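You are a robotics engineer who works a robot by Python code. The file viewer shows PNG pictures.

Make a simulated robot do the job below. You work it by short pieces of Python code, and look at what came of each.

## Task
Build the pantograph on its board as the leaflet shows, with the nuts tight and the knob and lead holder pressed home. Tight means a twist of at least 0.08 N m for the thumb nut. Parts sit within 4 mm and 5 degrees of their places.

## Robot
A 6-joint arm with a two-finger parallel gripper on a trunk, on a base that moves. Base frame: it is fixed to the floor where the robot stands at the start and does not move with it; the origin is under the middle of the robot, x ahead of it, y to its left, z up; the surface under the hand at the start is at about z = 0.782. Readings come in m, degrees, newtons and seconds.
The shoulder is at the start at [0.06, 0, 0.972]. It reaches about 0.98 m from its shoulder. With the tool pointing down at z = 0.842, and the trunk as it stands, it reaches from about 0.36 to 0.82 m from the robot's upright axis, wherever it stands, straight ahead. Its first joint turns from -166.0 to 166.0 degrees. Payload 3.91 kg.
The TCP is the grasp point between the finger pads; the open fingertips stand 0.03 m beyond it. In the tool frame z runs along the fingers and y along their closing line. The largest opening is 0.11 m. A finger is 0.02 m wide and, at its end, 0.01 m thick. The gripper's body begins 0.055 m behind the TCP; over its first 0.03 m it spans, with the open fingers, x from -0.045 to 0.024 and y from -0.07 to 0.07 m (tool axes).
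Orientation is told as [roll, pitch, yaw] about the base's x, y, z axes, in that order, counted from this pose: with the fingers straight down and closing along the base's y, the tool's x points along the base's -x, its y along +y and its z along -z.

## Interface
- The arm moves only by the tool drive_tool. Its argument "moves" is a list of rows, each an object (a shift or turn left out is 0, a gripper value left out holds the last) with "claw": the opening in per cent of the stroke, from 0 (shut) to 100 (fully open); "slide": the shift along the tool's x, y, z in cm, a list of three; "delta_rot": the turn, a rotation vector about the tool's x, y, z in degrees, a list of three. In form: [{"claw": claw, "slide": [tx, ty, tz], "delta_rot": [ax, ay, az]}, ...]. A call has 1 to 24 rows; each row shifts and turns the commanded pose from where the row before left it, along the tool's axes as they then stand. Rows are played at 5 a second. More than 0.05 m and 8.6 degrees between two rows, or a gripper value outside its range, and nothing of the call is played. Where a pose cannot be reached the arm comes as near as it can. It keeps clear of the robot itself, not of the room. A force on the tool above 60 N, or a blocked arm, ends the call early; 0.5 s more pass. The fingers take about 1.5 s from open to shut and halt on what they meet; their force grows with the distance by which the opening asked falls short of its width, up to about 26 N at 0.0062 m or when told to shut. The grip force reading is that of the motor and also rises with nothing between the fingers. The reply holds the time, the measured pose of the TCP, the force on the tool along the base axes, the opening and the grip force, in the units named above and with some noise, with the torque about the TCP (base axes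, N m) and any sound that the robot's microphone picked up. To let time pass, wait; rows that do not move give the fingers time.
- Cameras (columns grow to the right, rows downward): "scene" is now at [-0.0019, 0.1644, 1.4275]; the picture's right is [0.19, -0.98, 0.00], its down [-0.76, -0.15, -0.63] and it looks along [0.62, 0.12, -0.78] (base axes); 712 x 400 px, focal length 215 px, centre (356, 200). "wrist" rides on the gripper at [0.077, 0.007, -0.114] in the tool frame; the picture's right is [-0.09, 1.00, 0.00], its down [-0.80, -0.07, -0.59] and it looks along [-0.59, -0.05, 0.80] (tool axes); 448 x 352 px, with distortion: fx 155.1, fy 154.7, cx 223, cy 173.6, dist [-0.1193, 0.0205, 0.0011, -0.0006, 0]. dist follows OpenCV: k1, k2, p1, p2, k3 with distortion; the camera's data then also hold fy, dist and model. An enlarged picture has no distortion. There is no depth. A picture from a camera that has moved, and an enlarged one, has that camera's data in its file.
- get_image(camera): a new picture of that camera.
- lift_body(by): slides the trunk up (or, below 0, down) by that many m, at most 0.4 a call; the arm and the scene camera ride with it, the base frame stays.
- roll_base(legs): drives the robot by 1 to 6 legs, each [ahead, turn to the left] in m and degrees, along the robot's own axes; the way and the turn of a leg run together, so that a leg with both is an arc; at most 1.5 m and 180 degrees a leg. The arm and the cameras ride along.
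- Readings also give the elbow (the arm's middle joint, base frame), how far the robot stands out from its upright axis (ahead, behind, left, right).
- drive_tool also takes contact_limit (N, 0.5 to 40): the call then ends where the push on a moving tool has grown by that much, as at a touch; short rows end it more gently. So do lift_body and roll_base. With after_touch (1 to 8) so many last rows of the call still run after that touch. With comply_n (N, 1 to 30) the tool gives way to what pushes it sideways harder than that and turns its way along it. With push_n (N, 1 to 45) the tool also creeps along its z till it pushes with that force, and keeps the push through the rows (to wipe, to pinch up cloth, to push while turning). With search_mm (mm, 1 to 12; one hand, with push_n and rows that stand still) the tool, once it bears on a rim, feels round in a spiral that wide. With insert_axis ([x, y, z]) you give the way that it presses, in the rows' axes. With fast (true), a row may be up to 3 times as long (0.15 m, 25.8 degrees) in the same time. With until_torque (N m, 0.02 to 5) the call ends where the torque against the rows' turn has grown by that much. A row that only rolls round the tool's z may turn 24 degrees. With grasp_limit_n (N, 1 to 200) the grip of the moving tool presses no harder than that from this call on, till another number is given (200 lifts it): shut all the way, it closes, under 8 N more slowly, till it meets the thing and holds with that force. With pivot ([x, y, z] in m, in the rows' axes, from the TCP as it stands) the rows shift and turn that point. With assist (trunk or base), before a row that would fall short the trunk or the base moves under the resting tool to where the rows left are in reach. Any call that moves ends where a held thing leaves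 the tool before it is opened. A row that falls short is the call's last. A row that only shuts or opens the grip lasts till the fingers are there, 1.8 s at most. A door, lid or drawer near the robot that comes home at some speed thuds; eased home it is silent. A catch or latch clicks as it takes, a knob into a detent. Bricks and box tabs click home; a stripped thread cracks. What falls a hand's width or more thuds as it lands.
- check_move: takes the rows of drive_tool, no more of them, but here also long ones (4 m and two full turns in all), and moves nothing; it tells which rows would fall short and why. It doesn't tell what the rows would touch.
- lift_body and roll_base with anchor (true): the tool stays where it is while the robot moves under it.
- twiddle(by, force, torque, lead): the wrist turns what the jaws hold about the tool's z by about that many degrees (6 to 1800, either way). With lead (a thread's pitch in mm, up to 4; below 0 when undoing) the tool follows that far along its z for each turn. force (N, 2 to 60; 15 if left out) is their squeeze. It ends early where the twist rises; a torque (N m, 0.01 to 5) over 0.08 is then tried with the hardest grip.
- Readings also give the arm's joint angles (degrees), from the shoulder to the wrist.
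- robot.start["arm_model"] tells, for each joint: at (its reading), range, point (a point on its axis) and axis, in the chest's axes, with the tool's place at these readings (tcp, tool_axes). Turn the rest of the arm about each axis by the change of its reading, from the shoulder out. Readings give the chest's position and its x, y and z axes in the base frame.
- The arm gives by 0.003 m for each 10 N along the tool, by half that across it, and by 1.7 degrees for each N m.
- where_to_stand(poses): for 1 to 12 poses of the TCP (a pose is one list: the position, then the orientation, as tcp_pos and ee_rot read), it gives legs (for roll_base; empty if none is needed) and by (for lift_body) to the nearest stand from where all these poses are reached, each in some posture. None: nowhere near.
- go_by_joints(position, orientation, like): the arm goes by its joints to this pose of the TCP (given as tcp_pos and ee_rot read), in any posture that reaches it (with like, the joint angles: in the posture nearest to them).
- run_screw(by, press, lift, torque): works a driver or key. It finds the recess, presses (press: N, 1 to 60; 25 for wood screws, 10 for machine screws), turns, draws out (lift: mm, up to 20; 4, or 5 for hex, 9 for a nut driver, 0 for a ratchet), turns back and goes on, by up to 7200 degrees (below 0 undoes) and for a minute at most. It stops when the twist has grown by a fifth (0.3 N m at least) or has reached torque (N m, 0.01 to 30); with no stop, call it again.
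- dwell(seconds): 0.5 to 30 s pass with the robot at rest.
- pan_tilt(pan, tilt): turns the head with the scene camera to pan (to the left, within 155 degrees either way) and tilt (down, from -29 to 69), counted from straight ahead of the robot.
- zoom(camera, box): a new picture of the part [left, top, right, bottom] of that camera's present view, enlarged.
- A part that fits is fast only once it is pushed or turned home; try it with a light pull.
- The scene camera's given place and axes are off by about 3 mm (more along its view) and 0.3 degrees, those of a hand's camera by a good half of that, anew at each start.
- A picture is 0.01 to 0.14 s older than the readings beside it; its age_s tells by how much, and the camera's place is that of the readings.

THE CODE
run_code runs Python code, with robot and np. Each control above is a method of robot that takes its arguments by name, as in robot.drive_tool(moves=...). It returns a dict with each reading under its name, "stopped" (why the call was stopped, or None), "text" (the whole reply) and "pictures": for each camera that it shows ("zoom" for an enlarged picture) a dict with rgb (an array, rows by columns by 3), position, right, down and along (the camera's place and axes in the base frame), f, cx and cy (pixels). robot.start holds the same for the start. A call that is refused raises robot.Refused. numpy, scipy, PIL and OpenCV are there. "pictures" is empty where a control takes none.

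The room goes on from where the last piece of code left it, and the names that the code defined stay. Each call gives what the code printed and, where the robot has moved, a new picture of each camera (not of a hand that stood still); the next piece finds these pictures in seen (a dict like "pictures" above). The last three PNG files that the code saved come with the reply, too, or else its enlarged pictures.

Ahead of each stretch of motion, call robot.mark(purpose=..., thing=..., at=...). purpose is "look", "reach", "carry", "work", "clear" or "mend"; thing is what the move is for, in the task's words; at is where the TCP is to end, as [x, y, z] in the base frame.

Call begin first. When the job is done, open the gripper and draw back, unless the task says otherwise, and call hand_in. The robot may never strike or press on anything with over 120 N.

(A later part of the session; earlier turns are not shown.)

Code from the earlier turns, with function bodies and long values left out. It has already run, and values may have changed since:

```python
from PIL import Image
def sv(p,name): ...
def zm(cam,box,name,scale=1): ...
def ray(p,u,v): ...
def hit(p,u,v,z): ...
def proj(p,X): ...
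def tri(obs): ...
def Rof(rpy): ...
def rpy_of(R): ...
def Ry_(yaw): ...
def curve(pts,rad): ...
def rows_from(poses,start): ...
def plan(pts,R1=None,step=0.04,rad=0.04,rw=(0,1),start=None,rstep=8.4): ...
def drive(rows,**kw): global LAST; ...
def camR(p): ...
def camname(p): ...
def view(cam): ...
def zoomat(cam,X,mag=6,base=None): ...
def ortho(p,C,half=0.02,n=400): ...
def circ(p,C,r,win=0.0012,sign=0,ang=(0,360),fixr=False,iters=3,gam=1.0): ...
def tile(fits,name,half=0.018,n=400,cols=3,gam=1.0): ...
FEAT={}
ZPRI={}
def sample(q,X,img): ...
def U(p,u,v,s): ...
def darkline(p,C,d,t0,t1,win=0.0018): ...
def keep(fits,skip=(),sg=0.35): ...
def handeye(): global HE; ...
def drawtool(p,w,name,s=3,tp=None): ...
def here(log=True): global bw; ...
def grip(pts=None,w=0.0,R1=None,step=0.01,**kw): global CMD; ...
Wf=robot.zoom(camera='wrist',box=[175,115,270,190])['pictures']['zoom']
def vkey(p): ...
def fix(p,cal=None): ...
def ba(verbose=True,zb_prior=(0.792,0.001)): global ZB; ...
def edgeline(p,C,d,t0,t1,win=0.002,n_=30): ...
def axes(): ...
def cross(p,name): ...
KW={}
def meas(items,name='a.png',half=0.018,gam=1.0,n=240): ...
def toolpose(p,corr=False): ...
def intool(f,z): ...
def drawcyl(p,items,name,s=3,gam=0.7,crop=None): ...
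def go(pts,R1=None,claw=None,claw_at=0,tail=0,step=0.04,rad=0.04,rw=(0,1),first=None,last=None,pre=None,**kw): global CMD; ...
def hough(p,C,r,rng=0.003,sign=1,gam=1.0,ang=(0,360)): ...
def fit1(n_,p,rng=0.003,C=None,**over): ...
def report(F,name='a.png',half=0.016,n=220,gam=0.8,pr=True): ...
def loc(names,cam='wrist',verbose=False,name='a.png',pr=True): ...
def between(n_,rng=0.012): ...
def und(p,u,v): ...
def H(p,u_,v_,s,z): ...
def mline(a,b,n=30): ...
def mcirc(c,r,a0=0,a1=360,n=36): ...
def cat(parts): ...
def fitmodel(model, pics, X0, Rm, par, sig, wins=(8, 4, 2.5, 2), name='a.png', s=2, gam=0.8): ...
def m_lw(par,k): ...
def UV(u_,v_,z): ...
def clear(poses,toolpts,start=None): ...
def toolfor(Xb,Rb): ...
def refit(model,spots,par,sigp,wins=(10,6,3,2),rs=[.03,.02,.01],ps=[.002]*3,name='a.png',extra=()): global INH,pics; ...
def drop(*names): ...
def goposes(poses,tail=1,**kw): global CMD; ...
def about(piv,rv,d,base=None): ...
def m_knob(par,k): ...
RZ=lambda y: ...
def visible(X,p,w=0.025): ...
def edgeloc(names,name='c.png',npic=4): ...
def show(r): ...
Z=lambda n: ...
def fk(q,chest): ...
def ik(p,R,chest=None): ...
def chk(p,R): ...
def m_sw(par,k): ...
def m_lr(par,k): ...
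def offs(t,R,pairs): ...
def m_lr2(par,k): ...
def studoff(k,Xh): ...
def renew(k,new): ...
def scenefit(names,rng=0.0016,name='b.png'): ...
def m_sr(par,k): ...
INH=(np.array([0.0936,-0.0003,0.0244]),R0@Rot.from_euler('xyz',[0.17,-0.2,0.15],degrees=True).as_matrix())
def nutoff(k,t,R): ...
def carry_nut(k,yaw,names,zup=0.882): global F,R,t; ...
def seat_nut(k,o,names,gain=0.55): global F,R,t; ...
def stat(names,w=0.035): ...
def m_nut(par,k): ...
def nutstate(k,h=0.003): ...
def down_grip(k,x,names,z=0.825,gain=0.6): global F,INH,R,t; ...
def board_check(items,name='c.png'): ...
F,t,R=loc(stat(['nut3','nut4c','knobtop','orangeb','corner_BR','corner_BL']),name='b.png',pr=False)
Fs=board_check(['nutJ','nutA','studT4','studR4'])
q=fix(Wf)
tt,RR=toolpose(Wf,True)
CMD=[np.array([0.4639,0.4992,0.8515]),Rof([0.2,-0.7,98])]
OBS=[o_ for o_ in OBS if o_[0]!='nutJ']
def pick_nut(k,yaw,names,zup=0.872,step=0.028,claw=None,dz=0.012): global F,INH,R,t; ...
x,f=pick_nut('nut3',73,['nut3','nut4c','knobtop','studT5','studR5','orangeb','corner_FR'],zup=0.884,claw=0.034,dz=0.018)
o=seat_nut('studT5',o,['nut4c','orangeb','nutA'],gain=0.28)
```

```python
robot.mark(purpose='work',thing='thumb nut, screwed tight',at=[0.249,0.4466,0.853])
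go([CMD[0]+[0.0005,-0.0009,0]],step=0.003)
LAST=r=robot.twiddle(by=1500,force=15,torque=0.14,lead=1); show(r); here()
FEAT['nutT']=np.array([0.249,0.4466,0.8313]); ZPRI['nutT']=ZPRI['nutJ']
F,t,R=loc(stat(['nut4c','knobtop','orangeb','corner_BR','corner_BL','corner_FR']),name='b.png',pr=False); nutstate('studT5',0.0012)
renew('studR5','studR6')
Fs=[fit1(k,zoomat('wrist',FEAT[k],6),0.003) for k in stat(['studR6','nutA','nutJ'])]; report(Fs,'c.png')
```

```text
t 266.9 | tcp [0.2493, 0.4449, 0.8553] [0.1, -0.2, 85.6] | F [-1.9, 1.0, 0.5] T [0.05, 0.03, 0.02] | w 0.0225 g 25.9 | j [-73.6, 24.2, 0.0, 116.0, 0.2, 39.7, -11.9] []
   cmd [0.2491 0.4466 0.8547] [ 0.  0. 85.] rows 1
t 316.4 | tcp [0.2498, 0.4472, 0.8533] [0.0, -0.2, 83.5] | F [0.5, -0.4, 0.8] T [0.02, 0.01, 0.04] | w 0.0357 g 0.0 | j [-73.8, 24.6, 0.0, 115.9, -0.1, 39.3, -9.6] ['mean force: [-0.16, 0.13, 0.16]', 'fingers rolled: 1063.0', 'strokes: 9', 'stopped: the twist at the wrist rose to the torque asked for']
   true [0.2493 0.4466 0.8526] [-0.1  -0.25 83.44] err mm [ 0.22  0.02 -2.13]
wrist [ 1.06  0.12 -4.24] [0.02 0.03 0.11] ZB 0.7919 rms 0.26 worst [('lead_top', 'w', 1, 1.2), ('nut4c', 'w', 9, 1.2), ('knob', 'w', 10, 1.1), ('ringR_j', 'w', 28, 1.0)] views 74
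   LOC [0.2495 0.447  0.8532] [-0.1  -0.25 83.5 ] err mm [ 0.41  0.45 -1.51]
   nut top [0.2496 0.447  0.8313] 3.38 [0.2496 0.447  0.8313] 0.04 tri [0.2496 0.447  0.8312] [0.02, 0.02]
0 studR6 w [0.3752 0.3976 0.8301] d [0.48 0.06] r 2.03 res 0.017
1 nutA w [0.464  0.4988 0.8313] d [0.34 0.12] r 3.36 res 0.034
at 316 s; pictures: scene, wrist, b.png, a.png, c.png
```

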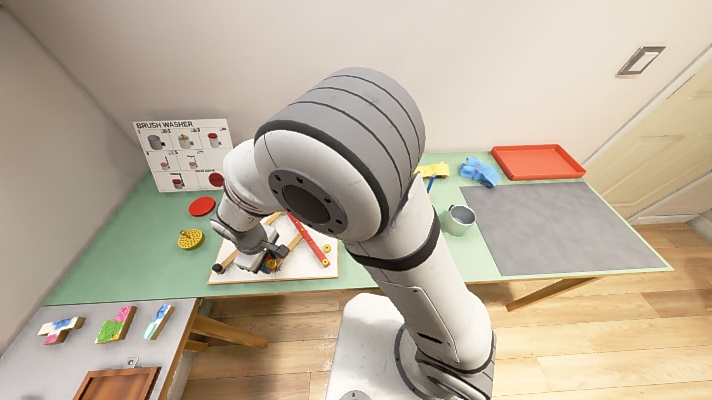

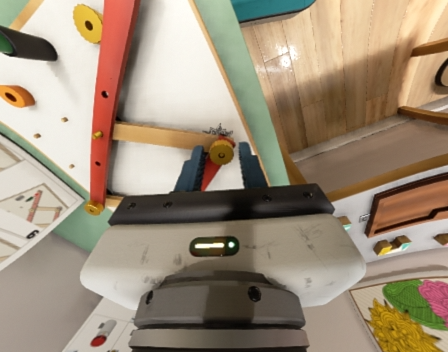

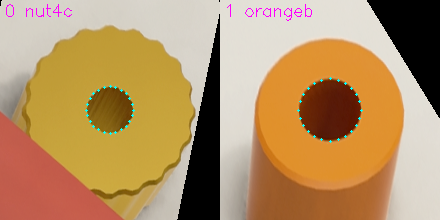

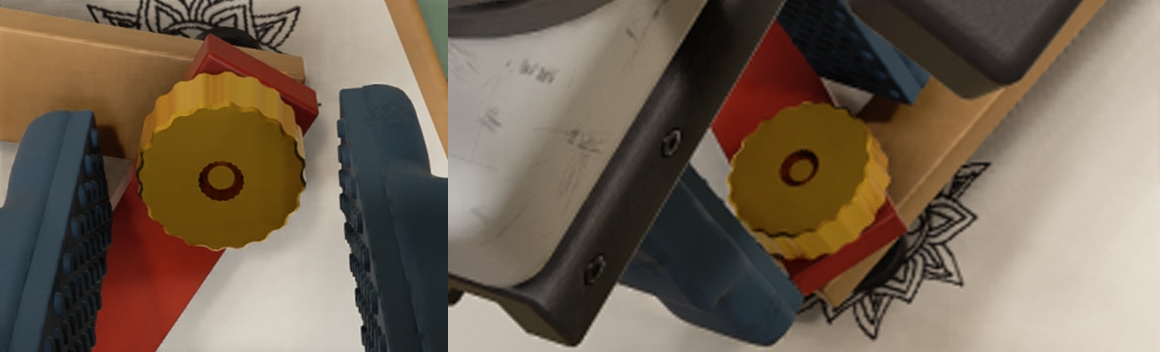

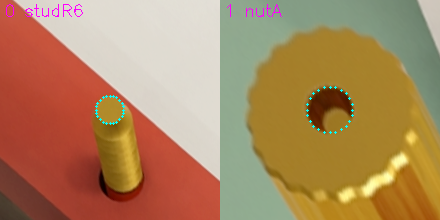

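```python
C=np.array([0.2496,0.447,0.8313]); p1=zoomat('scene',C,6); w1=zoomat('wrist',C,6)
def knurl(p,C):
    f=fit1('nut',p,0.003,C=C); th=np.radians(np.arange(0,360,1.)); rs=np.linspace(0.0116,0.0126,6); X=np.zeros((360,6,3)); X[...,0]=f['C'][0]+np.cos(th)[:,None]*rs; X[...,1]=f['C'][1]+np.sin(th)[:,None]*rs; X[...,2]=C[2]
    I=sample(fix(p),X,p['rgb'].astype(float)).mean((1,2)); S=np.fft.fft(I-I.mean()); k=14+np.abs(S[14:26]).argmax(); return f,k,round(float(-np.degrees(np.angle(S[k]))/k),1)
f1,k1,ph1=knurl(w1,C)
LAST=r=robot.twiddle(by=60,force=15,torque=0.14,lead=1); show(r); here()
F,t,R=loc(stat(['nut4c','knobtop','orangeb','corner_BR','corner_BL','corner_FR']),name='b.png',pr=False)
f2,k2,ph2=knurl(zoomat('wrist',C,6),C); print(k1,ph1,k2,ph2); report([f1,f2],n=500)
```

```text
t 323.7 | tcp [0.2514, 0.4486, 0.8533] [-0.1, -0.1, 82.2] | F [-0.8, -0.7, -0.8] T [0.02, -0.01, 0.01] | w 0.0357 g 0.1 | j [-73.8, 24.6, 0.0, 115.7, 0.0, 39.5, -8.5] ['mean force: [-0.2, -0.25, -0.19]', 'fingers rolled: 2.0', 'strokes: 2', 'stopped: the twist at the wrist rose to the torque asked for']
   true [0.2494 0.4482 0.8537] [ 0.02 -0.13 82.19] err mm [ 0.32  1.65 -1.01]
wrist [ 1.07  0.12 -4.25] [0.03 0.03 0.11] ZB 0.7919 rms 0.26 worst [('lead_top', 'w', 1, 1.2), ('nut4c', 'w', 9, 1.2), ('knob', 'w', 10, 1.1), ('ringR_j', 'w', 28, 1.0)] views 75
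   LOC [0.2495 0.448  0.8545] [-0.   -0.12 82.2 ] err mm [ 0.39  1.44 -0.24]
20 -6.5 20 -7.0
0 nut w [0.2495 0.447  0.8313] d [0. 0.] r 3.37 res 0.034
1 nut w [0.2494 0.4472 0.8313] d [0. 0.] r 3.36 res 0.035
at 324 s; pictures: scene, wrist, b.png, a.png
```

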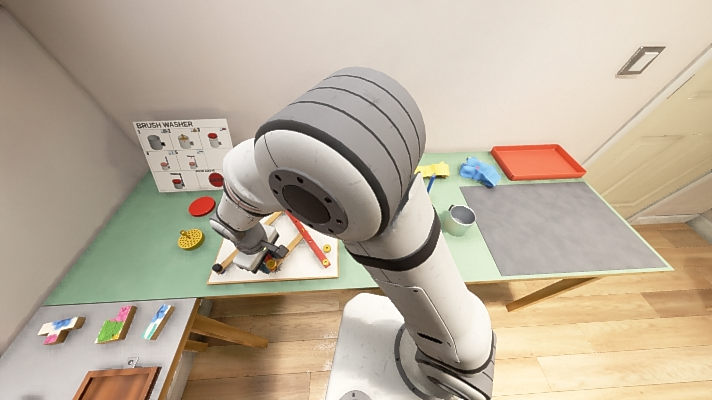

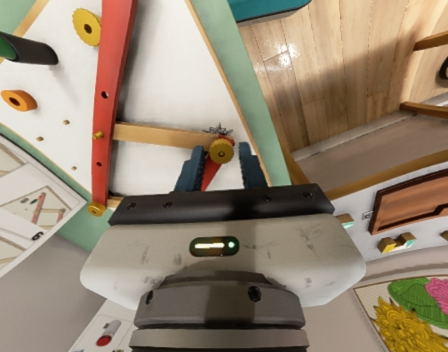

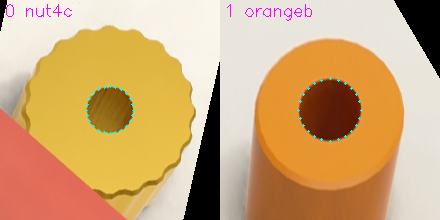

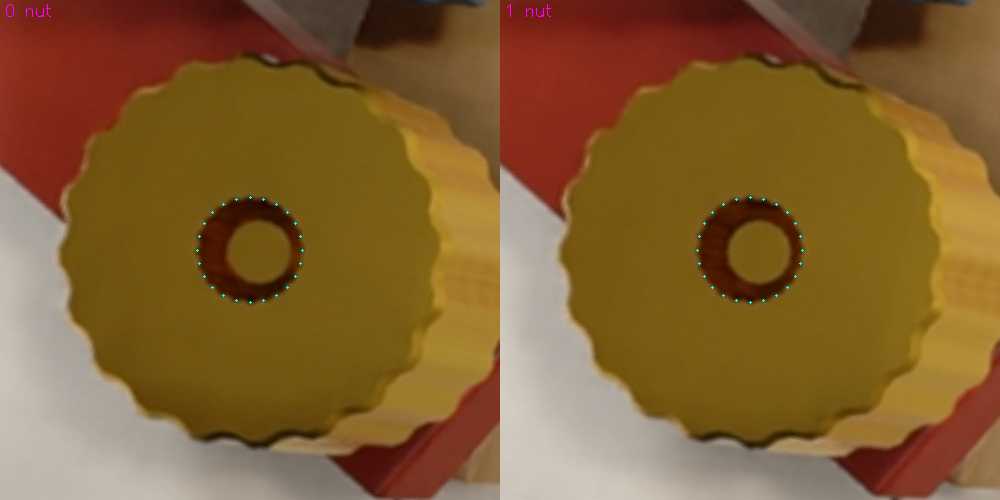

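```python
CMD=[np.array([0.2495,0.4474,0.8538]),Rof([0,-0.05,82.2])]
FEAT['nutT']=f2['C']; OBS=[o_ for o_ in OBS if o_[0] not in('nutJ','nutA')]; FEAT['studR6']=Fs[0]['C']
x,f=pick_nut('nut4c',130,['nut4c','studR6','orangeb','corner_FR','corner_BR'],zup=0.884,claw=0.036,dz=0.018)
```

```text
t 326.3 | tcp [0.34, 0.3105, 0.8446] [0.1, -0.1, 129.9] | F [0.3, 0.3, 0.5] T [0.02, -0.01, 0.01] | w 0.0357 g 0.1 | j [-54.5, 16.9, 0.0, 131.2, 0.3, 32.0, -75.7] []
   cmd [0.339  0.3088 0.844 ] [  0.   0. 130.] rows 12
   true [0.3393 0.3093 0.8451] [  0.09  -0.19 129.93] err mm [0.29 0.48 1.06]
wrist [ 1.06  0.12 -4.25] [0.03 0.03 0.11] ZB 0.7919 rms 0.26 worst [('lead_top', 'w', 1, 1.2), ('nut4c', 'w', 9, 1.1), ('knob', 'w', 10, 1.1), ('ringR_j', 'w', 28, 1.0)] views 76
   LOC [0.3394 0.3095 0.8449] [  0.05  -0.17 129.94] err mm [0.42 0.7  0.87]
    nut4c in tool mm [ 0.38  0.7  42.1 ] res 0.035
at 326 s; pictures: scene, wrist, b.png
```

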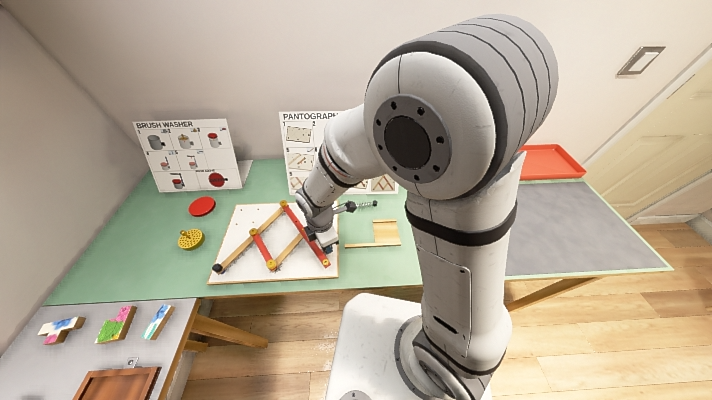

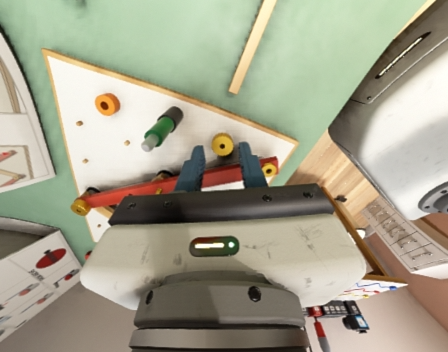

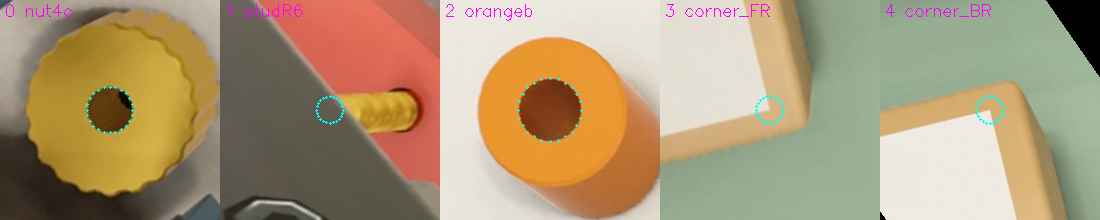

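```python
drop('studR6'); keep(Fs[:1]); FEAT['studR6']=Fs[0]['C']
Lp=zoomat('wrist',FEAT['lead_top']-[0,0,0.03],5); Fl=[fit1('lead_top',zoomat('wrist',FEAT['lead_top'],6),0.002,r=0.0025)]; report(Fl,'d.png'); keep(Fl); ba(verbose=['lead_top','studR6'])
down_grip('nut4c',x,['orangeb','corner_FR','corner_BR'],z=0.826,gain=0.3)
o=carry_nut('studR6',100,['orangeb','corner_FR','corner_BR','nutT','nutA'],zup=0.882)
Image.fromarray(Lp['rgb']).resize((1344,1056),Image.LANCZOS).save('c.png')
```

```text
0 lead_top w [0.4005 0.3108 0.8712] d [0.27 0.11] r 2.51 res 0.017
wrist [ 1.07  0.13 -4.25] [0.03 0.03 0.11] ZB 0.7919 rms 0.26 worst [('lead_top', 'w', 1, 1.5), ('knob', 'w', 10, 1.1), ('nut4c', 'w', 9, 1.1), ('ringR_j', 'w', 28, 1.1)] views 76
  lead_top [0.4004 0.3105 0.8716] h 79.72
  studR6 [0.3753 0.3976 0.8301] h 38.2
t 327.7 | tcp [0.34, 0.3103, 0.8264] [0.1, -0.1, 129.8] | F [-0.3, 0.2, 0.3] T [-0.02, 0.01, -0.02] | w 0.0357 g 0.0 | j [-54.5, 19.3, 0.0, 131.7, 0.3, 29.1, -75.7] []
   cmd [0.3389 0.3086 0.826 ] [  0.   0. 130.] rows 6
   true [0.3411 0.3104 0.8267] [  0.12  -0.08 129.82] err mm [2.22 1.78 0.72]
wrist [ 1.1   0.15 -4.23] [0.03 0.03 0.1 ] ZB 0.7919 rms 0.26 worst [('lead_top', 'w', 1, 1.5), ('knob', 'w', 10, 1.1), ('nut4c', 'w', 9, 1.1), ('ringR_j', 'w', 28, 1.1)] views 77
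   LOC [0.3398 0.3097 0.8266] [  0.11  -0.06 129.88] err mm [0.96 1.04 0.61]
    nut4c in tool mm [ 0.09  1.08 23.84] res 0.034
t 328.5 | tcp [0.3396, 0.3105, 0.8276] [0.1, -0.1, 129.8] | F [-0.3, -0.1, -0.1] T [0.0, 0.01, -0.04] | w 0.0227 g 25.9 | j [-54.5, 19.2, 0.0, 131.6, 0.3, 29.2, -75.7] ['mean force: [-0.04, -0.04, -0.06]']
   true [0.3383 0.3095 0.8285] [  0.04  -0.2  129.9 ] err mm [-0.6   0.9   2.49]
wrist [ 1.09  0.11 -4.23] [0.03 0.03 0.11] ZB 0.7919 rms 0.26 worst [('lead_top', 'w', 1, 1.5), ('knob', 'w', 10, 1.1), ('nut4c', 'w', 9, 1.1), ('ringR_j', 'w', 28, 1.1)] views 78
   LOC [0.3398 0.3096 0.8274] [  0.02  -0.18 129.89] err mm [0.9  1.   1.44]
    nut4c in tool mm [ 0.05 -0.05 24.67] res 0.034
0 nut4c w [0.3398 0.3097 0.8028] d [0.8  0.82] r 3.37 res 0.034
t 331.2 | tcp [0.3763, 0.3989, 0.8694] [-0.4, -0.1, 100.1] | F [0.2, -0.5, 0.1] T [-0.02, 0.01, 0.0] | w 0.0227 g 26.3 | j [-57.3, 23.7, 0.0, 113.9, -0.3, 42.1, -42.6] ['mean force: [-0.01, 0.4, -0.3]']
   cmd [0.3752 0.3977 0.8701] [  0.   0. 100.] rows 13
   true [0.3749 0.398  0.869 ] [ -0.25  -0.06 100.01] err mm [-0.26  0.36 -1.1 ]
wrist [ 1.08  0.11 -4.23] [0.03 0.03 0.11] ZB 0.7919 rms 0.26 worst [('lead_top', 'w', 1, 1.5), ('nut4c', 'w', 9, 1.1), ('knob', 'w', 10, 1.1), ('ringR_j', 'w', 28, 1.1)] views 79
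   LOC [0.3753 0.3981 0.8698] [ -0.28  -0.05 100.07] err mm [ 0.09  0.37 -0.33]
   nut bottom - stud top mm [0.27 0.44 4.17]
at 331 s; pictures: scene, wrist, b.png, a.png, c.png
```

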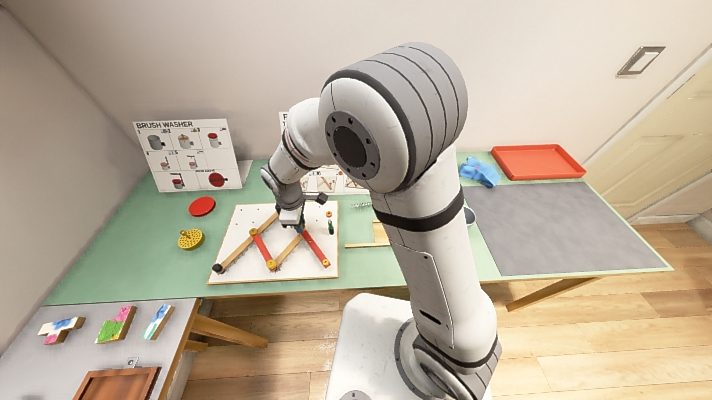

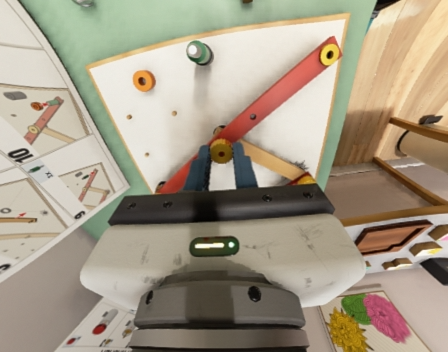

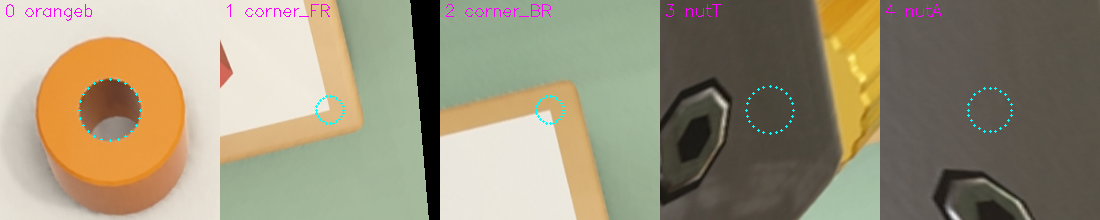

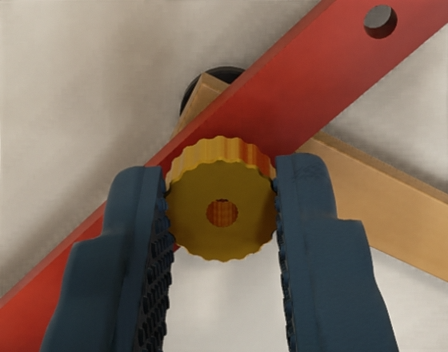

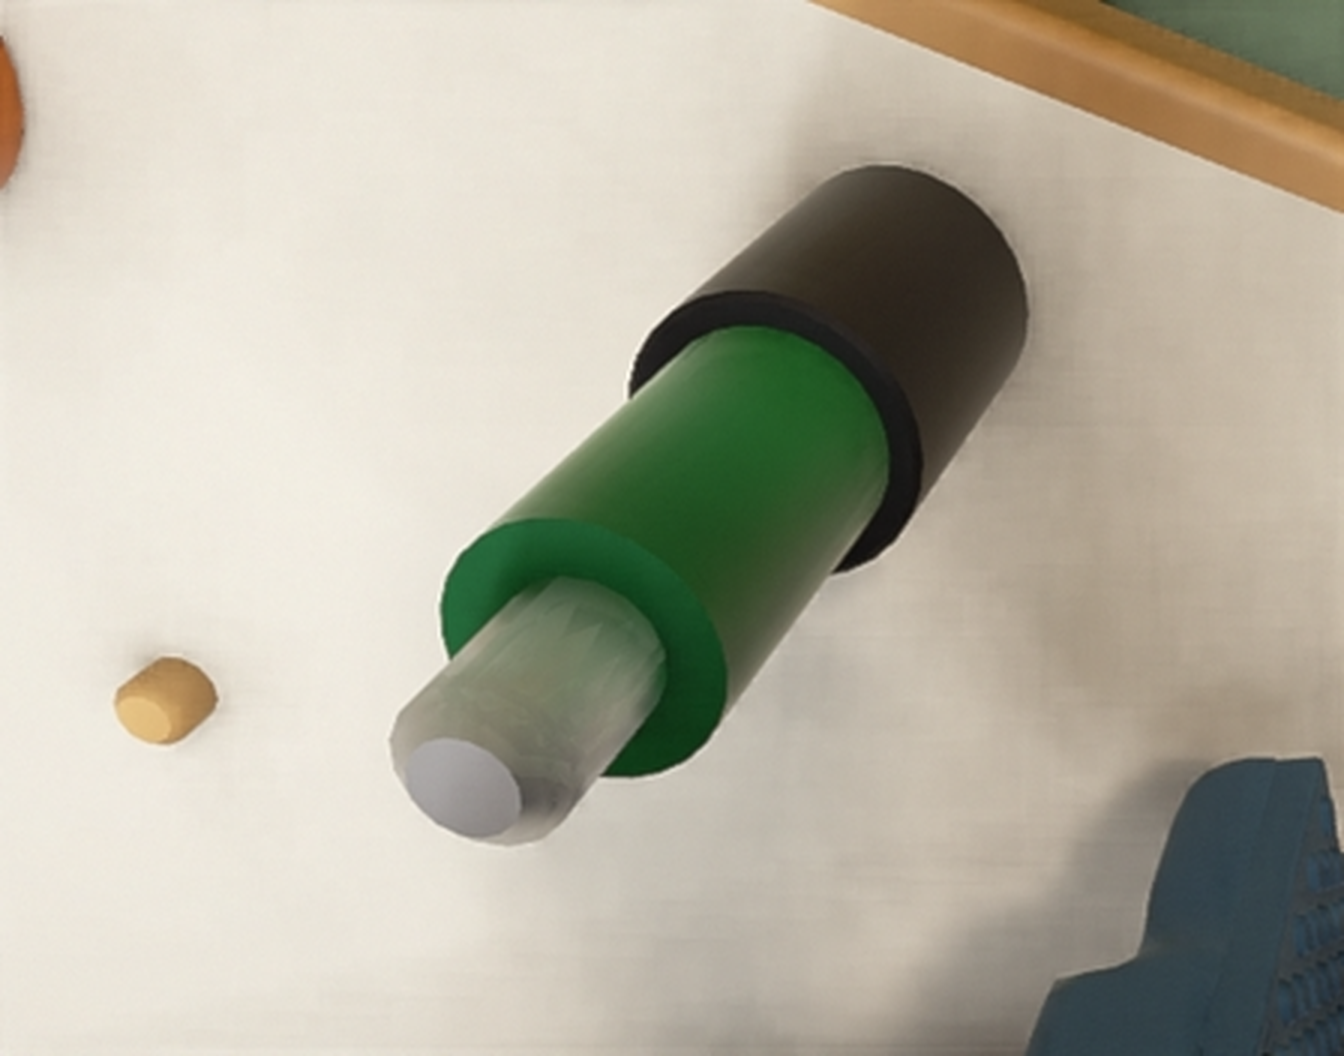

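```python
import inspect
drop('nutT','nutA')
robot.mark(purpose='carry',thing='thumb nut',at=[0.3752,0.3976,0.858])
o=seat_nut('studR6',o,['orangeb','corner_FR','corner_BR'],gain=0.3)
```

```text
t 332.9 | tcp [0.3753, 0.3995, 0.8662] [-0.4, -0.1, 100.1] | F [0.8, 0.0, 1.6] T [0.0, 0.01, 0.03] | w 0.0227 g 26.5 | j [-57.3, 24.1, 0.0, 114.1, -0.3, 41.5, -42.6] ["stopped in row 6: the force on the tool changed by as much as was asked; the commanded pose now lies on the row's line, as far along as the tool got"]
   cmd [0.3751 0.3976 0.8662] [  0.   0. 100.] rows 11
   true [0.3751 0.3988 0.866 ] [ -0.37  -0.   100.08] err mm [-0.02  1.22 -0.23]
wrist [ 1.08  0.1  -4.23] [0.03 0.03 0.11] ZB 0.7919 rms 0.26 worst [('lead_top', 'w', 1, 1.5), ('knob', 'w', 10, 1.1), ('nut4c', 'w', 9, 1.1), ('ringR_j', 'w', 28, 1.1)] views 80
   LOC [0.3756 0.3983 0.8657] [ -0.33  -0.   100.11] err mm [ 0.47  0.73 -0.45]
   nut bottom - stud top mm [0.62 0.64 0.13]
at 333 s; pictures: scene, wrist, b.png, a.png
```

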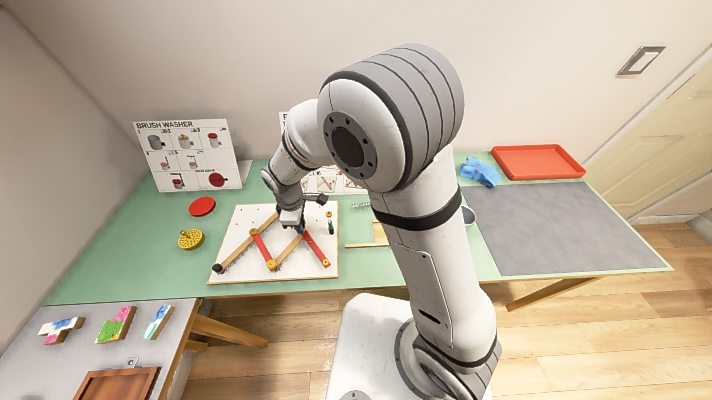

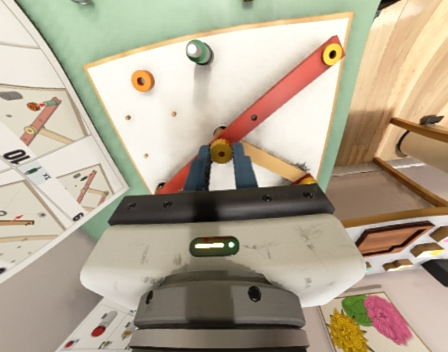

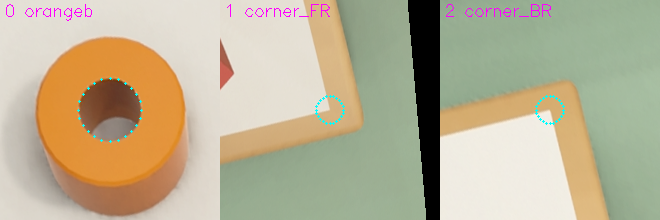

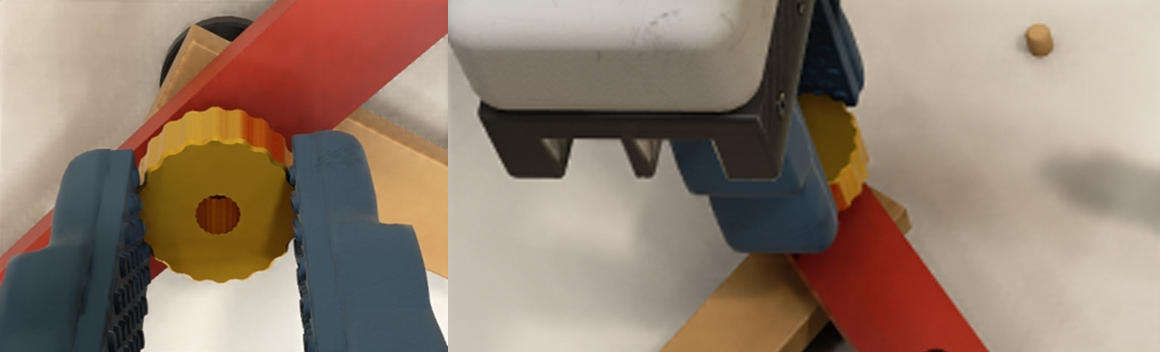

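```python
robot.mark(purpose='mend',thing='thumb nut',at=[0.3750,0.3975,0.8675])
go([[0.3749,0.3974,0.8675]],tail=3); here()
F,t,R=loc(['orangeb','corner_FR','corner_BR'],name='b.png',pr=False); o=nutoff('studR6',t,R)
```

```text
t 333.7 | tcp [0.3756, 0.3979, 0.8684] [-0.4, -0.1, 100.1] | F [0.8, 0.2, 0.0] T [0.02, 0.0, 0.03] | w 0.0227 g 26.0 | j [-57.3, 23.9, 0.0, 114.0, -0.3, 41.8, -42.7] ['mean force: [0.51, 0.08, -0.23]']
   cmd [0.3749 0.3974 0.8675] [  0.   0. 100.] rows 4
   true [0.3747 0.3985 0.8672] [ -0.3   -0.06 100.13] err mm [-0.22  1.05 -0.26]
wrist [ 1.07  0.08 -4.23] [0.03 0.03 0.11] ZB 0.7918 rms 0.26 worst [('lead_top', 'w', 1, 1.5), ('knob', 'w', 10, 1.1), ('nut4c', 'w', 9, 1.1), ('ringR_j', 'w', 28, 1.1)] views 81
   LOC [0.3756 0.3978 0.8675] [ -0.3   -0.05 100.11] err mm [ 0.71  0.42 -0.01]
   nut bottom - stud top mm [0.65 0.21 1.88]
at 334 s; pictures: scene, wrist, b.png
```

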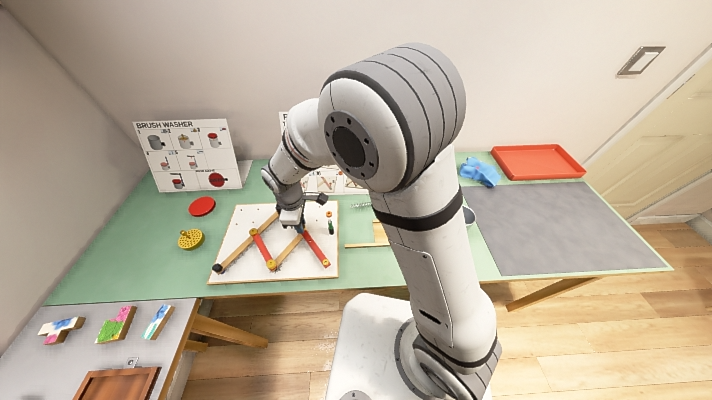

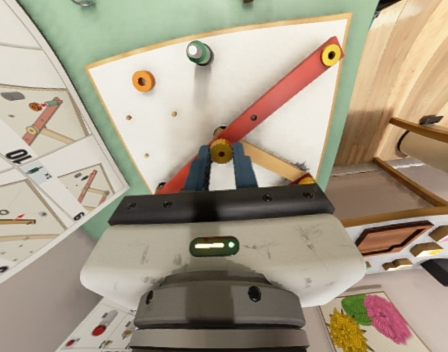

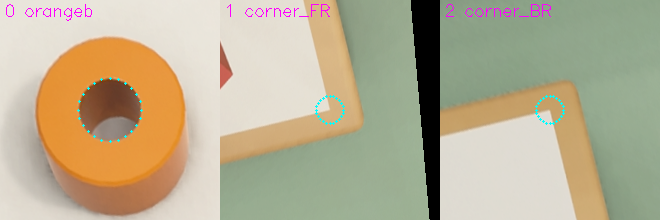

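```python
robot.mark(purpose='carry',thing='thumb nut',at=[0.3750,0.3975,0.858])
tgt=CMD[0]-0.6*np.r_[o[:2],0]
go([tgt-[0,0,0.0125]],pre=[tgt-[0,0,d] for d in (0.0003,0.0007,0.0012,0.0018,0.0026,0.0036)],step=0.0015,contact_limit=3); here()
F,t,R=loc(['orangeb','corner_FR','corner_BR'],name='b.png',pr=False); o=nutoff('studR6',t,R)
k='studR6'
Image.fromarray(np.hstack([zoomat('wrist',FEAT[k],7)['rgb'],zoomat('scene',FEAT[k],20)['rgb'][24:376]])).save('a.png')
```

```text
t 335.7 | tcp [0.375, 0.399, 0.8665] [-0.4, -0.1, 100.1] | F [0.7, -0.5, 1.1] T [0.04, -0.03, -0.03] | w 0.0227 g 26.0 | j [-57.4, 24.1, 0.0, 114.0, -0.3, 41.6, -42.6] ["stopped in row 7: the force on the tool changed by as much as was asked; the commanded pose now lies on the row's line, as far along as the tool got"]
   cmd [0.3745 0.3973 0.8665] [  0.   0. 100.] rows 14
   true [0.3758 0.3996 0.8663] [ -0.28  -0.08 100.19] err mm [ 1.32  2.29 -0.24]
wrist [ 1.09  0.07 -4.23] [0.03 0.03 0.11] ZB 0.7918 rms 0.26 worst [('lead_top', 'w', 1, 1.5), ('knob', 'w', 10, 1.1), ('nut4c', 'w', 9, 1.1), ('ringR_j', 'w', 28, 1.1)] views 82
   LOC [0.3753 0.3987 0.8658] [ -0.28  -0.06 100.12] err mm [ 0.81  1.44 -0.66]
   nut bottom - stud top mm [0.34 1.09 0.23]
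at 336 s; pictures: scene, wrist, b.png, a.png
```

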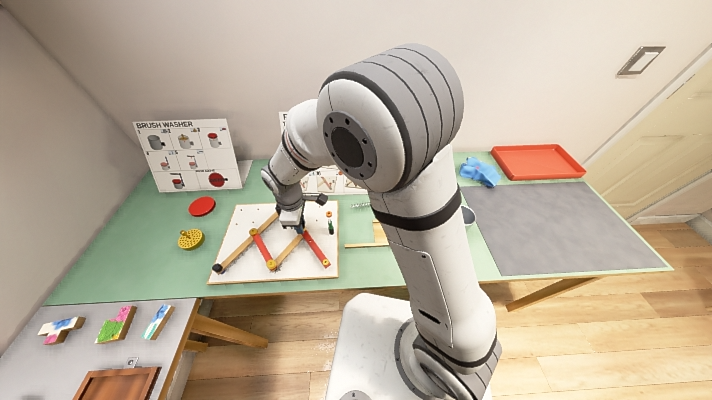

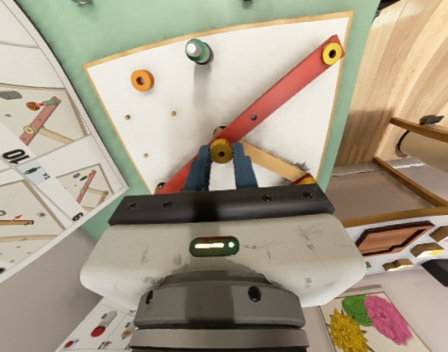

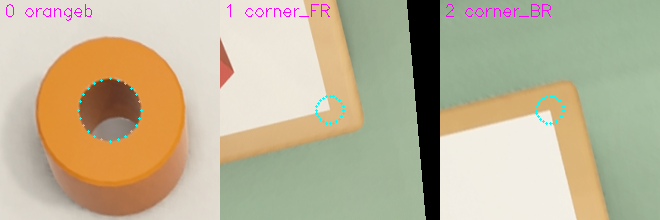

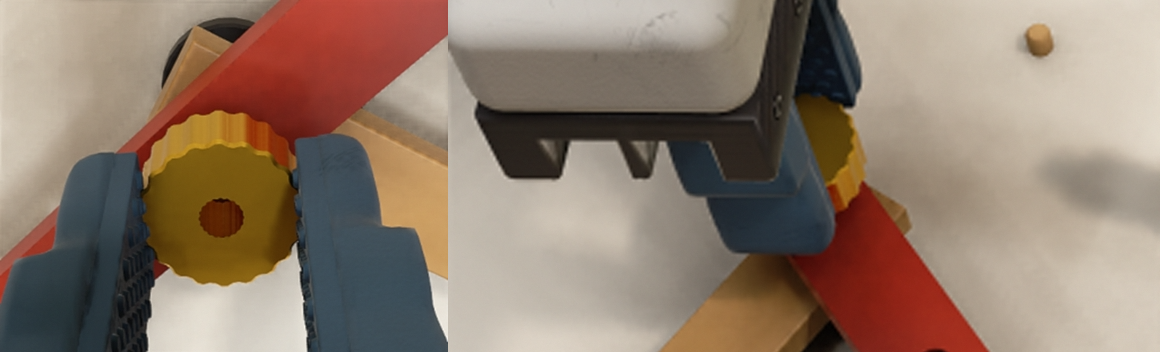

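```python
robot.mark(purpose='mend',thing='thumb nut',at=[0.3750,0.3975,0.8663])
print(np.round(ik(CMD[0],CMD[1]),2) if not isinstance(ik(CMD[0],CMD[1]),tuple) else ik(CMD[0],CMD[1]))
go([[0.3742,0.3964,0.8662]],tail=1); here()
F,t,R=loc(['orangeb','corner_FR','corner_BR'],name='b.png',pr=False); o=nutoff('studR6',t,R)
```

```text
[-57.1  24.1  -0.  114.1   0.   41.8 -42.9]
t 336.3 | tcp [0.3754, 0.395, 0.8652] [-0.4, -0.1, 100.1] | F [0.5, -0.2, -0.1] T [0.02, -0.01, 0.01] | w 0.0227 g 26.2 | j [-57.3, 23.9, 0.0, 114.5, -0.2, 41.3, -42.7] []
   cmd [0.3742 0.3964 0.8662] [  0.   0. 100.] rows 2
   true [0.3756 0.3954 0.8663] [ -0.3   -0.08 100.21] err mm [ 1.36 -1.02  0.06]
wrist [ 1.1   0.09 -4.23] [0.03 0.03 0.11] ZB 0.7919 rms 0.26 worst [('lead_top', 'w', 1, 1.5), ('knob', 'w', 10, 1.1), ('nut4c', 'w', 9, 1.1), ('ringR_j', 'w', 28, 1.1)] views 83
   LOC [0.3746 0.3959 0.8656] [ -0.3   -0.08 100.11] err mm [ 0.4  -0.45 -0.63]
   nut bottom - stud top mm [-0.4  -1.67 -0.05]
at 336 s; pictures: scene, wrist, b.png
```

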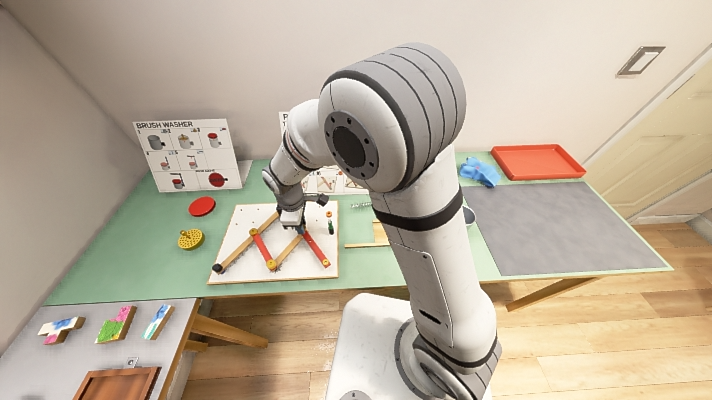

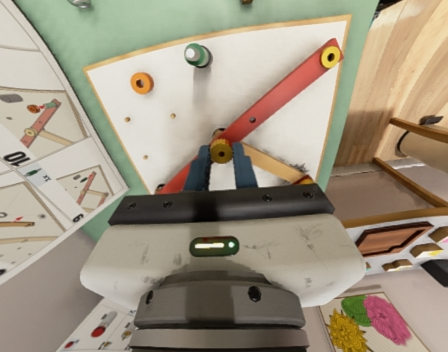

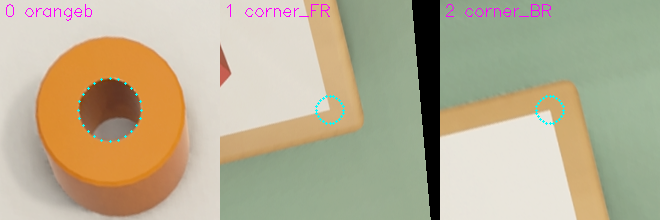

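```python
robot.mark(purpose='work',thing='thumb nut',at=[0.3750,0.3975,0.859])
go([[0.3746,0.3971,0.8655]])
r=drive(Z(3),push_n=6,search_mm=3); print(r['text'])
here()
F,t,R=loc(['orangeb','corner_FR','corner_BR'],name='b.png',pr=False); o=nutoff('studR6',t,R)
Image.fromarray(np.hstack([zoomat('wrist',FEAT[k],7)['rgb'],zoomat('scene',FEAT[k],20)['rgb'][24:376]])).save('a.png')
```

```text
t 336.7 | tcp [0.3748, 0.3975, 0.8656] [-0.4, 0.0, 100.1] | F [0.7, -0.3, -0.2] T [-0.04, 0.01, 0.01] | w 0.0227 g 26.5 | j [-57.3, 24.1, 0.0, 114.3, -0.3, 41.4, -42.6] []
   cmd [0.3746 0.3971 0.8655] [  0.   0. 100.] rows 1
t 351.6 | tcp [0.3725, 0.3935, 0.8582] [-1.8, -1.1, 99.5] | F [0.4, 0.9, 0.8] T [-0.06, 0.06, -0.02] | w 0.0226 g 26.0 | j [-57.5, 23.7, 0.0, 116.5, -1.1, 37.7, -41.1] ['mean force: [-0.57, 0.49, 4.88]', 'the tool went since the first touch: [-0.0017, -0.0031, -0.0011]', 'stopped in row 3: it sank and bears again, or is held from two sides; the commanded pose is now the measured one']
time_s: 351.6
tcp_pos: [0.3725, 0.3935, 0.8582]
ee_rot: [-1.8, -1.1, 99.5]
contact_force: [0.4, 0.9, 0.8]
mean force: [-0.57, 0.49, 4.88]
ft_torque: [-0.06, 0.06, -0.02]
width: 0.0226
grasp_force: 26.0
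joint angles: [-57.5, 23.7, 0.0, 116.5, -1.1, 37.7, -41.1]
elbow: [0.2239, 0.1643, 1.3256]
joints allow a turn about the tool's z of: [210.0, -130.0]
the tool went since the first touch: [-0.0017, -0.0031, -0.0011]
trunk travel left (down, up): [-0.397, 0.213]
robot x, y, heading: [0.0586, 0.0001, 0.3]
stands out: [0.371, 0.26, 0.449, 0.263]
chest position: [0.0576, 0.0008, 0.9719]
chest axes: [[1.0, 0.0, -0.0001], [0.0, 1.0, -0.0001], [0.0001, 0.0001, 1.0]]
head pan, tilt: [10.8, 51.1]
stops so far: 1
stopped in row 3: it sank and bears again, or is held from two sides; the commanded pose is now the measured one
   true [0.3732 0.3941 0.8577] [-1.89 -1.   99.53] err mm [-1.41 -3.04 -7.83]
wrist [ 1.1   0.1  -4.23] [0.03 0.03 0.11] ZB 0.7919 rms 0.26 worst [('lead_top', 'w', 1, 1.5), ('knob', 'w', 10, 1.1), ('nut4c', 'w', 9, 1.1), ('ringR_j', 'w', 28, 1.1)] views 84
   LOC [0.3729 0.3942 0.8578] [-1.91 -1.   99.52] err mm [-1.65 -2.87 -7.73]
   nut bottom - stud top mm [-1.16 -2.66 -7.83]
at 352 s; pictures: scene, wrist, b.png, a.png
```

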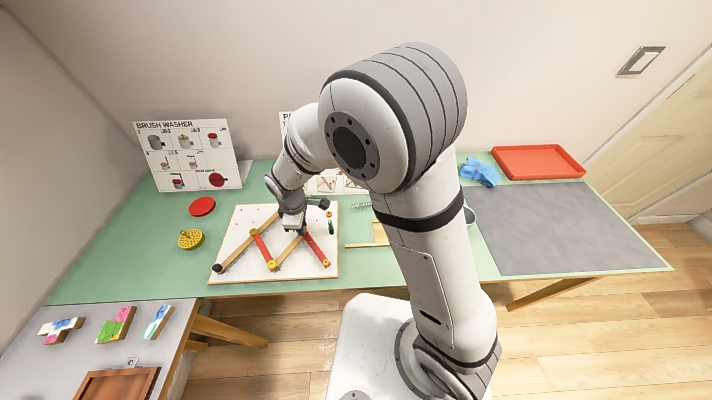

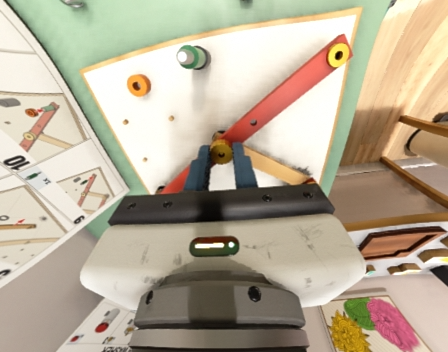

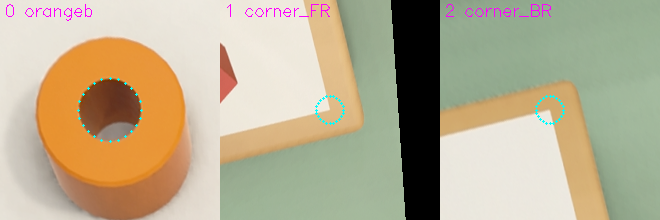

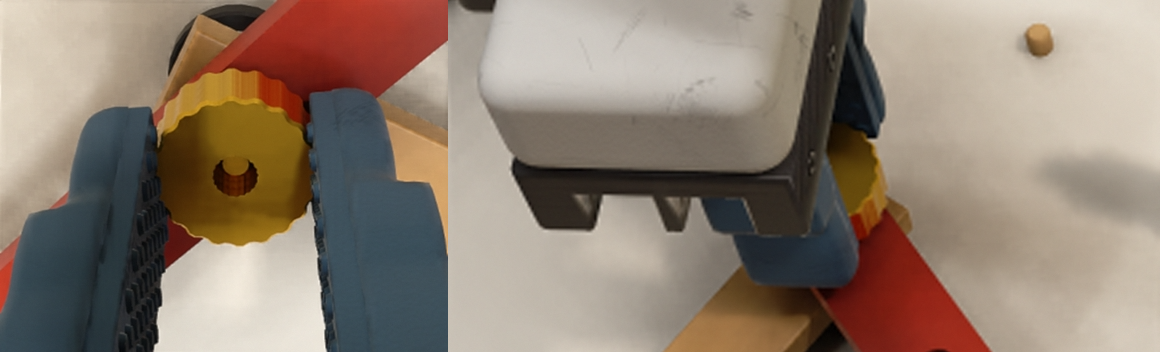

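```python
print(KW)
CMD=[t.copy(),Rof([-1.85,-1.05,99.5])]
FEAT['nutR0']=t+R@np.array([0,0,0.0247])
C=FEAT['nutR0']; pw=zoomat('wrist',C,7); fw=fit1('nut',pw,0.002,C=C); print(fw['C'],fw['r'],fw['res'],C)
del FEAT['nutR0']
pb=zoomat('wrist',[0.287,0.294,0.821],6); ps=zoomat('scene',[0.287,0.294,0.821],12)
Image.fromarray(np.hstack([pb['rgb'],ps['rgb'][24:376]])).save('a.png')
Image.fromarray(zoomat('scene',[0.34,0.45,0.80],3.5)['rgb']).save('b.png')
```

```text
{'knob': {'r': 0.007, 'sign': -1, 'gam': 0.5}, 'post_top': {'r': 0.002, 'sign': 0}, 'lead_top': {'r': 0.0027, 'sign': 0}, 'lw_hole': {'r': 0.0036, 'sign': 1}, 'lw_midtop': {'r': 0.0018, 'sign': 0}, 'studJ': {'r': 0.002, 'sign': 0}, 'studA': {'r': 0.002, 'sign': 0}, 'sw_T': {'r': 0.002, 'sign': 0}, 'sw_R': {'r': 0.002, 'sign': 0}, 'lr_bush': {'r': 0.0033, 'sign': 1}, 'lr_x2': {'r': 0.0036, 'sign': 1}, 'lr_mid': {'r': 0.0036, 'sign': 1}, 'lr_x1': {'r': 0.0036, 'sign': 1}, 'lr_A': {'r': 0.0036, 'sign': 1}, 'sr_far': {'r': 0.0036, 'sign': 1}, 'sr_near': {'r': 0.0036, 'sign': 1}, 'studR': {'r': 0.002, 'sign': 0}, 'studT': {'r': 0.002, 'sign': 0}, 'studA2': {'r': 0.002, 'sign': 0}, 'studJ2': {'r': 0.002, 'sign': 0}, 'studR2': {'r': 0.002, 'sign': 0}, 'studT2': {'r': 0.002, 'sign': 0}, 'studA3': {'r': 0.002, 'sign': 0}, 'studJ3': {'r': 0.002, 'sign': 0}, 'studR3': {'r': 0.002, 'sign': 0}, 'studT3': {'r': 0.002, 'sign': 0}, 'knobtop': {'r': 0.007, 'sign': 0, 'gam': 0.5}, 'studA4': {'r': 0.002, 'sign': 0}, 'studR4': {'r': 0.002, 'sign': 0}, 'studT4': {'r': 0.002, 'sign': 0}, 'studR5': {'r': 0.002, 'sign': 0}, 'studT5': {'r': 0.002, 'sign': 0}, 'studR6': {'r': 0.002, 'sign': 0}}
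[0.3738 0.3954 0.8331] 0.003456090669211646 5.1112622462647474e-05 [0.3737 0.3948 0.8331]
at 352 s; pictures: a.png, b.png
```

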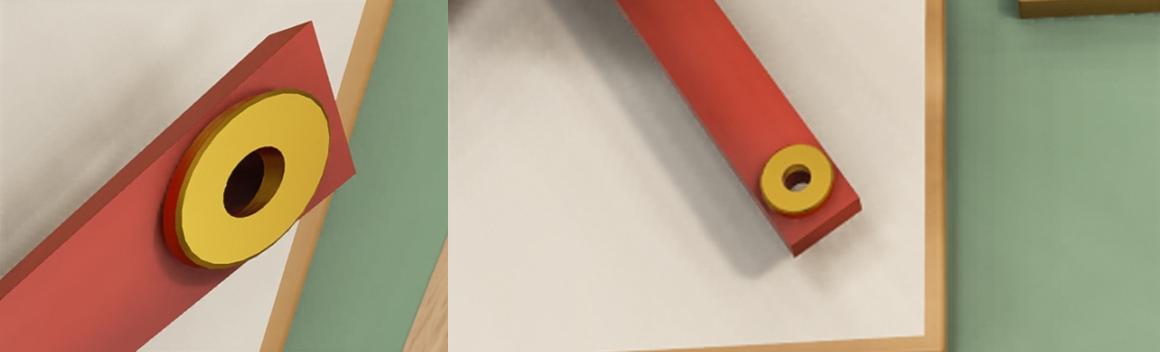

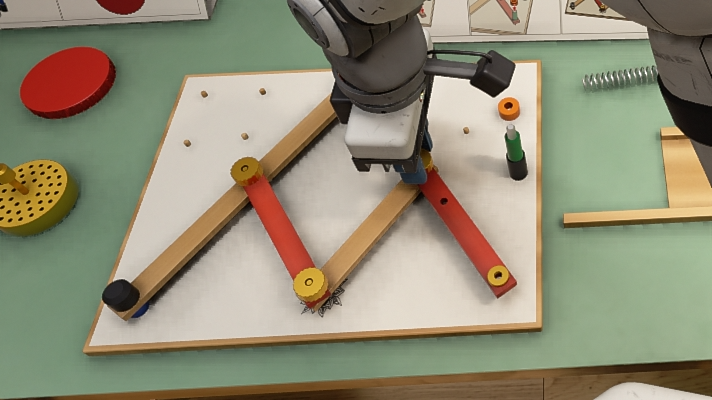

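```python
INH[0]=np.array([0.00005,-0.00005,0.0237])
robot.mark(purpose='mend',thing='thumb nut',at=[0.3752,0.3974,0.858])
go([[0.3752,0.3973,0.8580]],R1=99.5,step=0.001,tail=1,contact_limit=8); here()
F,t,R=loc(['orangeb','corner_FR','corner_BR'],name='b.png',pr=False); o=nutoff('studR6',t,R)
Image.fromarray(np.hstack([zoomat('wrist',FEAT[k],7)['rgb'],zoomat('scene',FEAT[k],20)['rgb'][24:376]])).save('a.png')
```

```text
Traceback (most recent call last):
  File "code101", line 1, in <module>
    INH[0]=np.array([0.00005,-0.00005,0.0237])
    ~~~^^^
TypeError: 'tuple' object does not support item assignment
at 352 s; pictures: none, as the robot has not moved
```

```python
INH=(np.array([0.00005,-0.00005,0.0237]),)+tuple(INH[1:])
robot.mark(purpose='mend',thing='thumb nut',at=[0.3752,0.3974,0.858])
go([[0.3752,0.3973,0.8580]],R1=99.5,step=0.001,tail=1,contact_limit=8); here()
F,t,R=loc(['orangeb','corner_FR','corner_BR'],name='b.png',pr=False); o=nutoff('studR6',t,R)
Image.fromarray(np.hstack([zoomat('wrist',FEAT[k],7)['rgb'],zoomat('scene',FEAT[k],20)['rgb'][24:376]])).save('a.png')
```

```text
t 352.9 | tcp [0.374, 0.3966, 0.858] [-0.4, 0.0, 99.6] | F [0.2, 0.1, 0.3] T [-0.08, -0.09, 0.01] | w 0.0226 g 26.2 | j [-57.3, 24.7, 0.0, 114.8, -0.2, 40.2, -42.1] []
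   cmd [0.3752 0.3973 0.858 ] [ 0.   0.  99.5] rows 6
   true [0.3746 0.3967 0.8579] [-0.34 -0.12 99.55] err mm [-0.59 -0.56 -0.08]
wrist [ 1.11  0.1  -4.23] [0.03 0.03 0.11] ZB 0.7919 rms 0.26 worst [('lead_top', 'w', 1, 1.5), ('knob', 'w', 10, 1.1), ('nut4c', 'w', 9, 1.1), ('ringR_j', 'w', 28, 1.1)] views 85
   LOC [0.3743 0.3963 0.8577] [-0.37 -0.11 99.55] err mm [-0.89 -0.99 -0.27]
   nut bottom - stud top mm [-0.65 -1.3  -6.93]
at 353 s; pictures: scene, wrist, b.png, a.png
```

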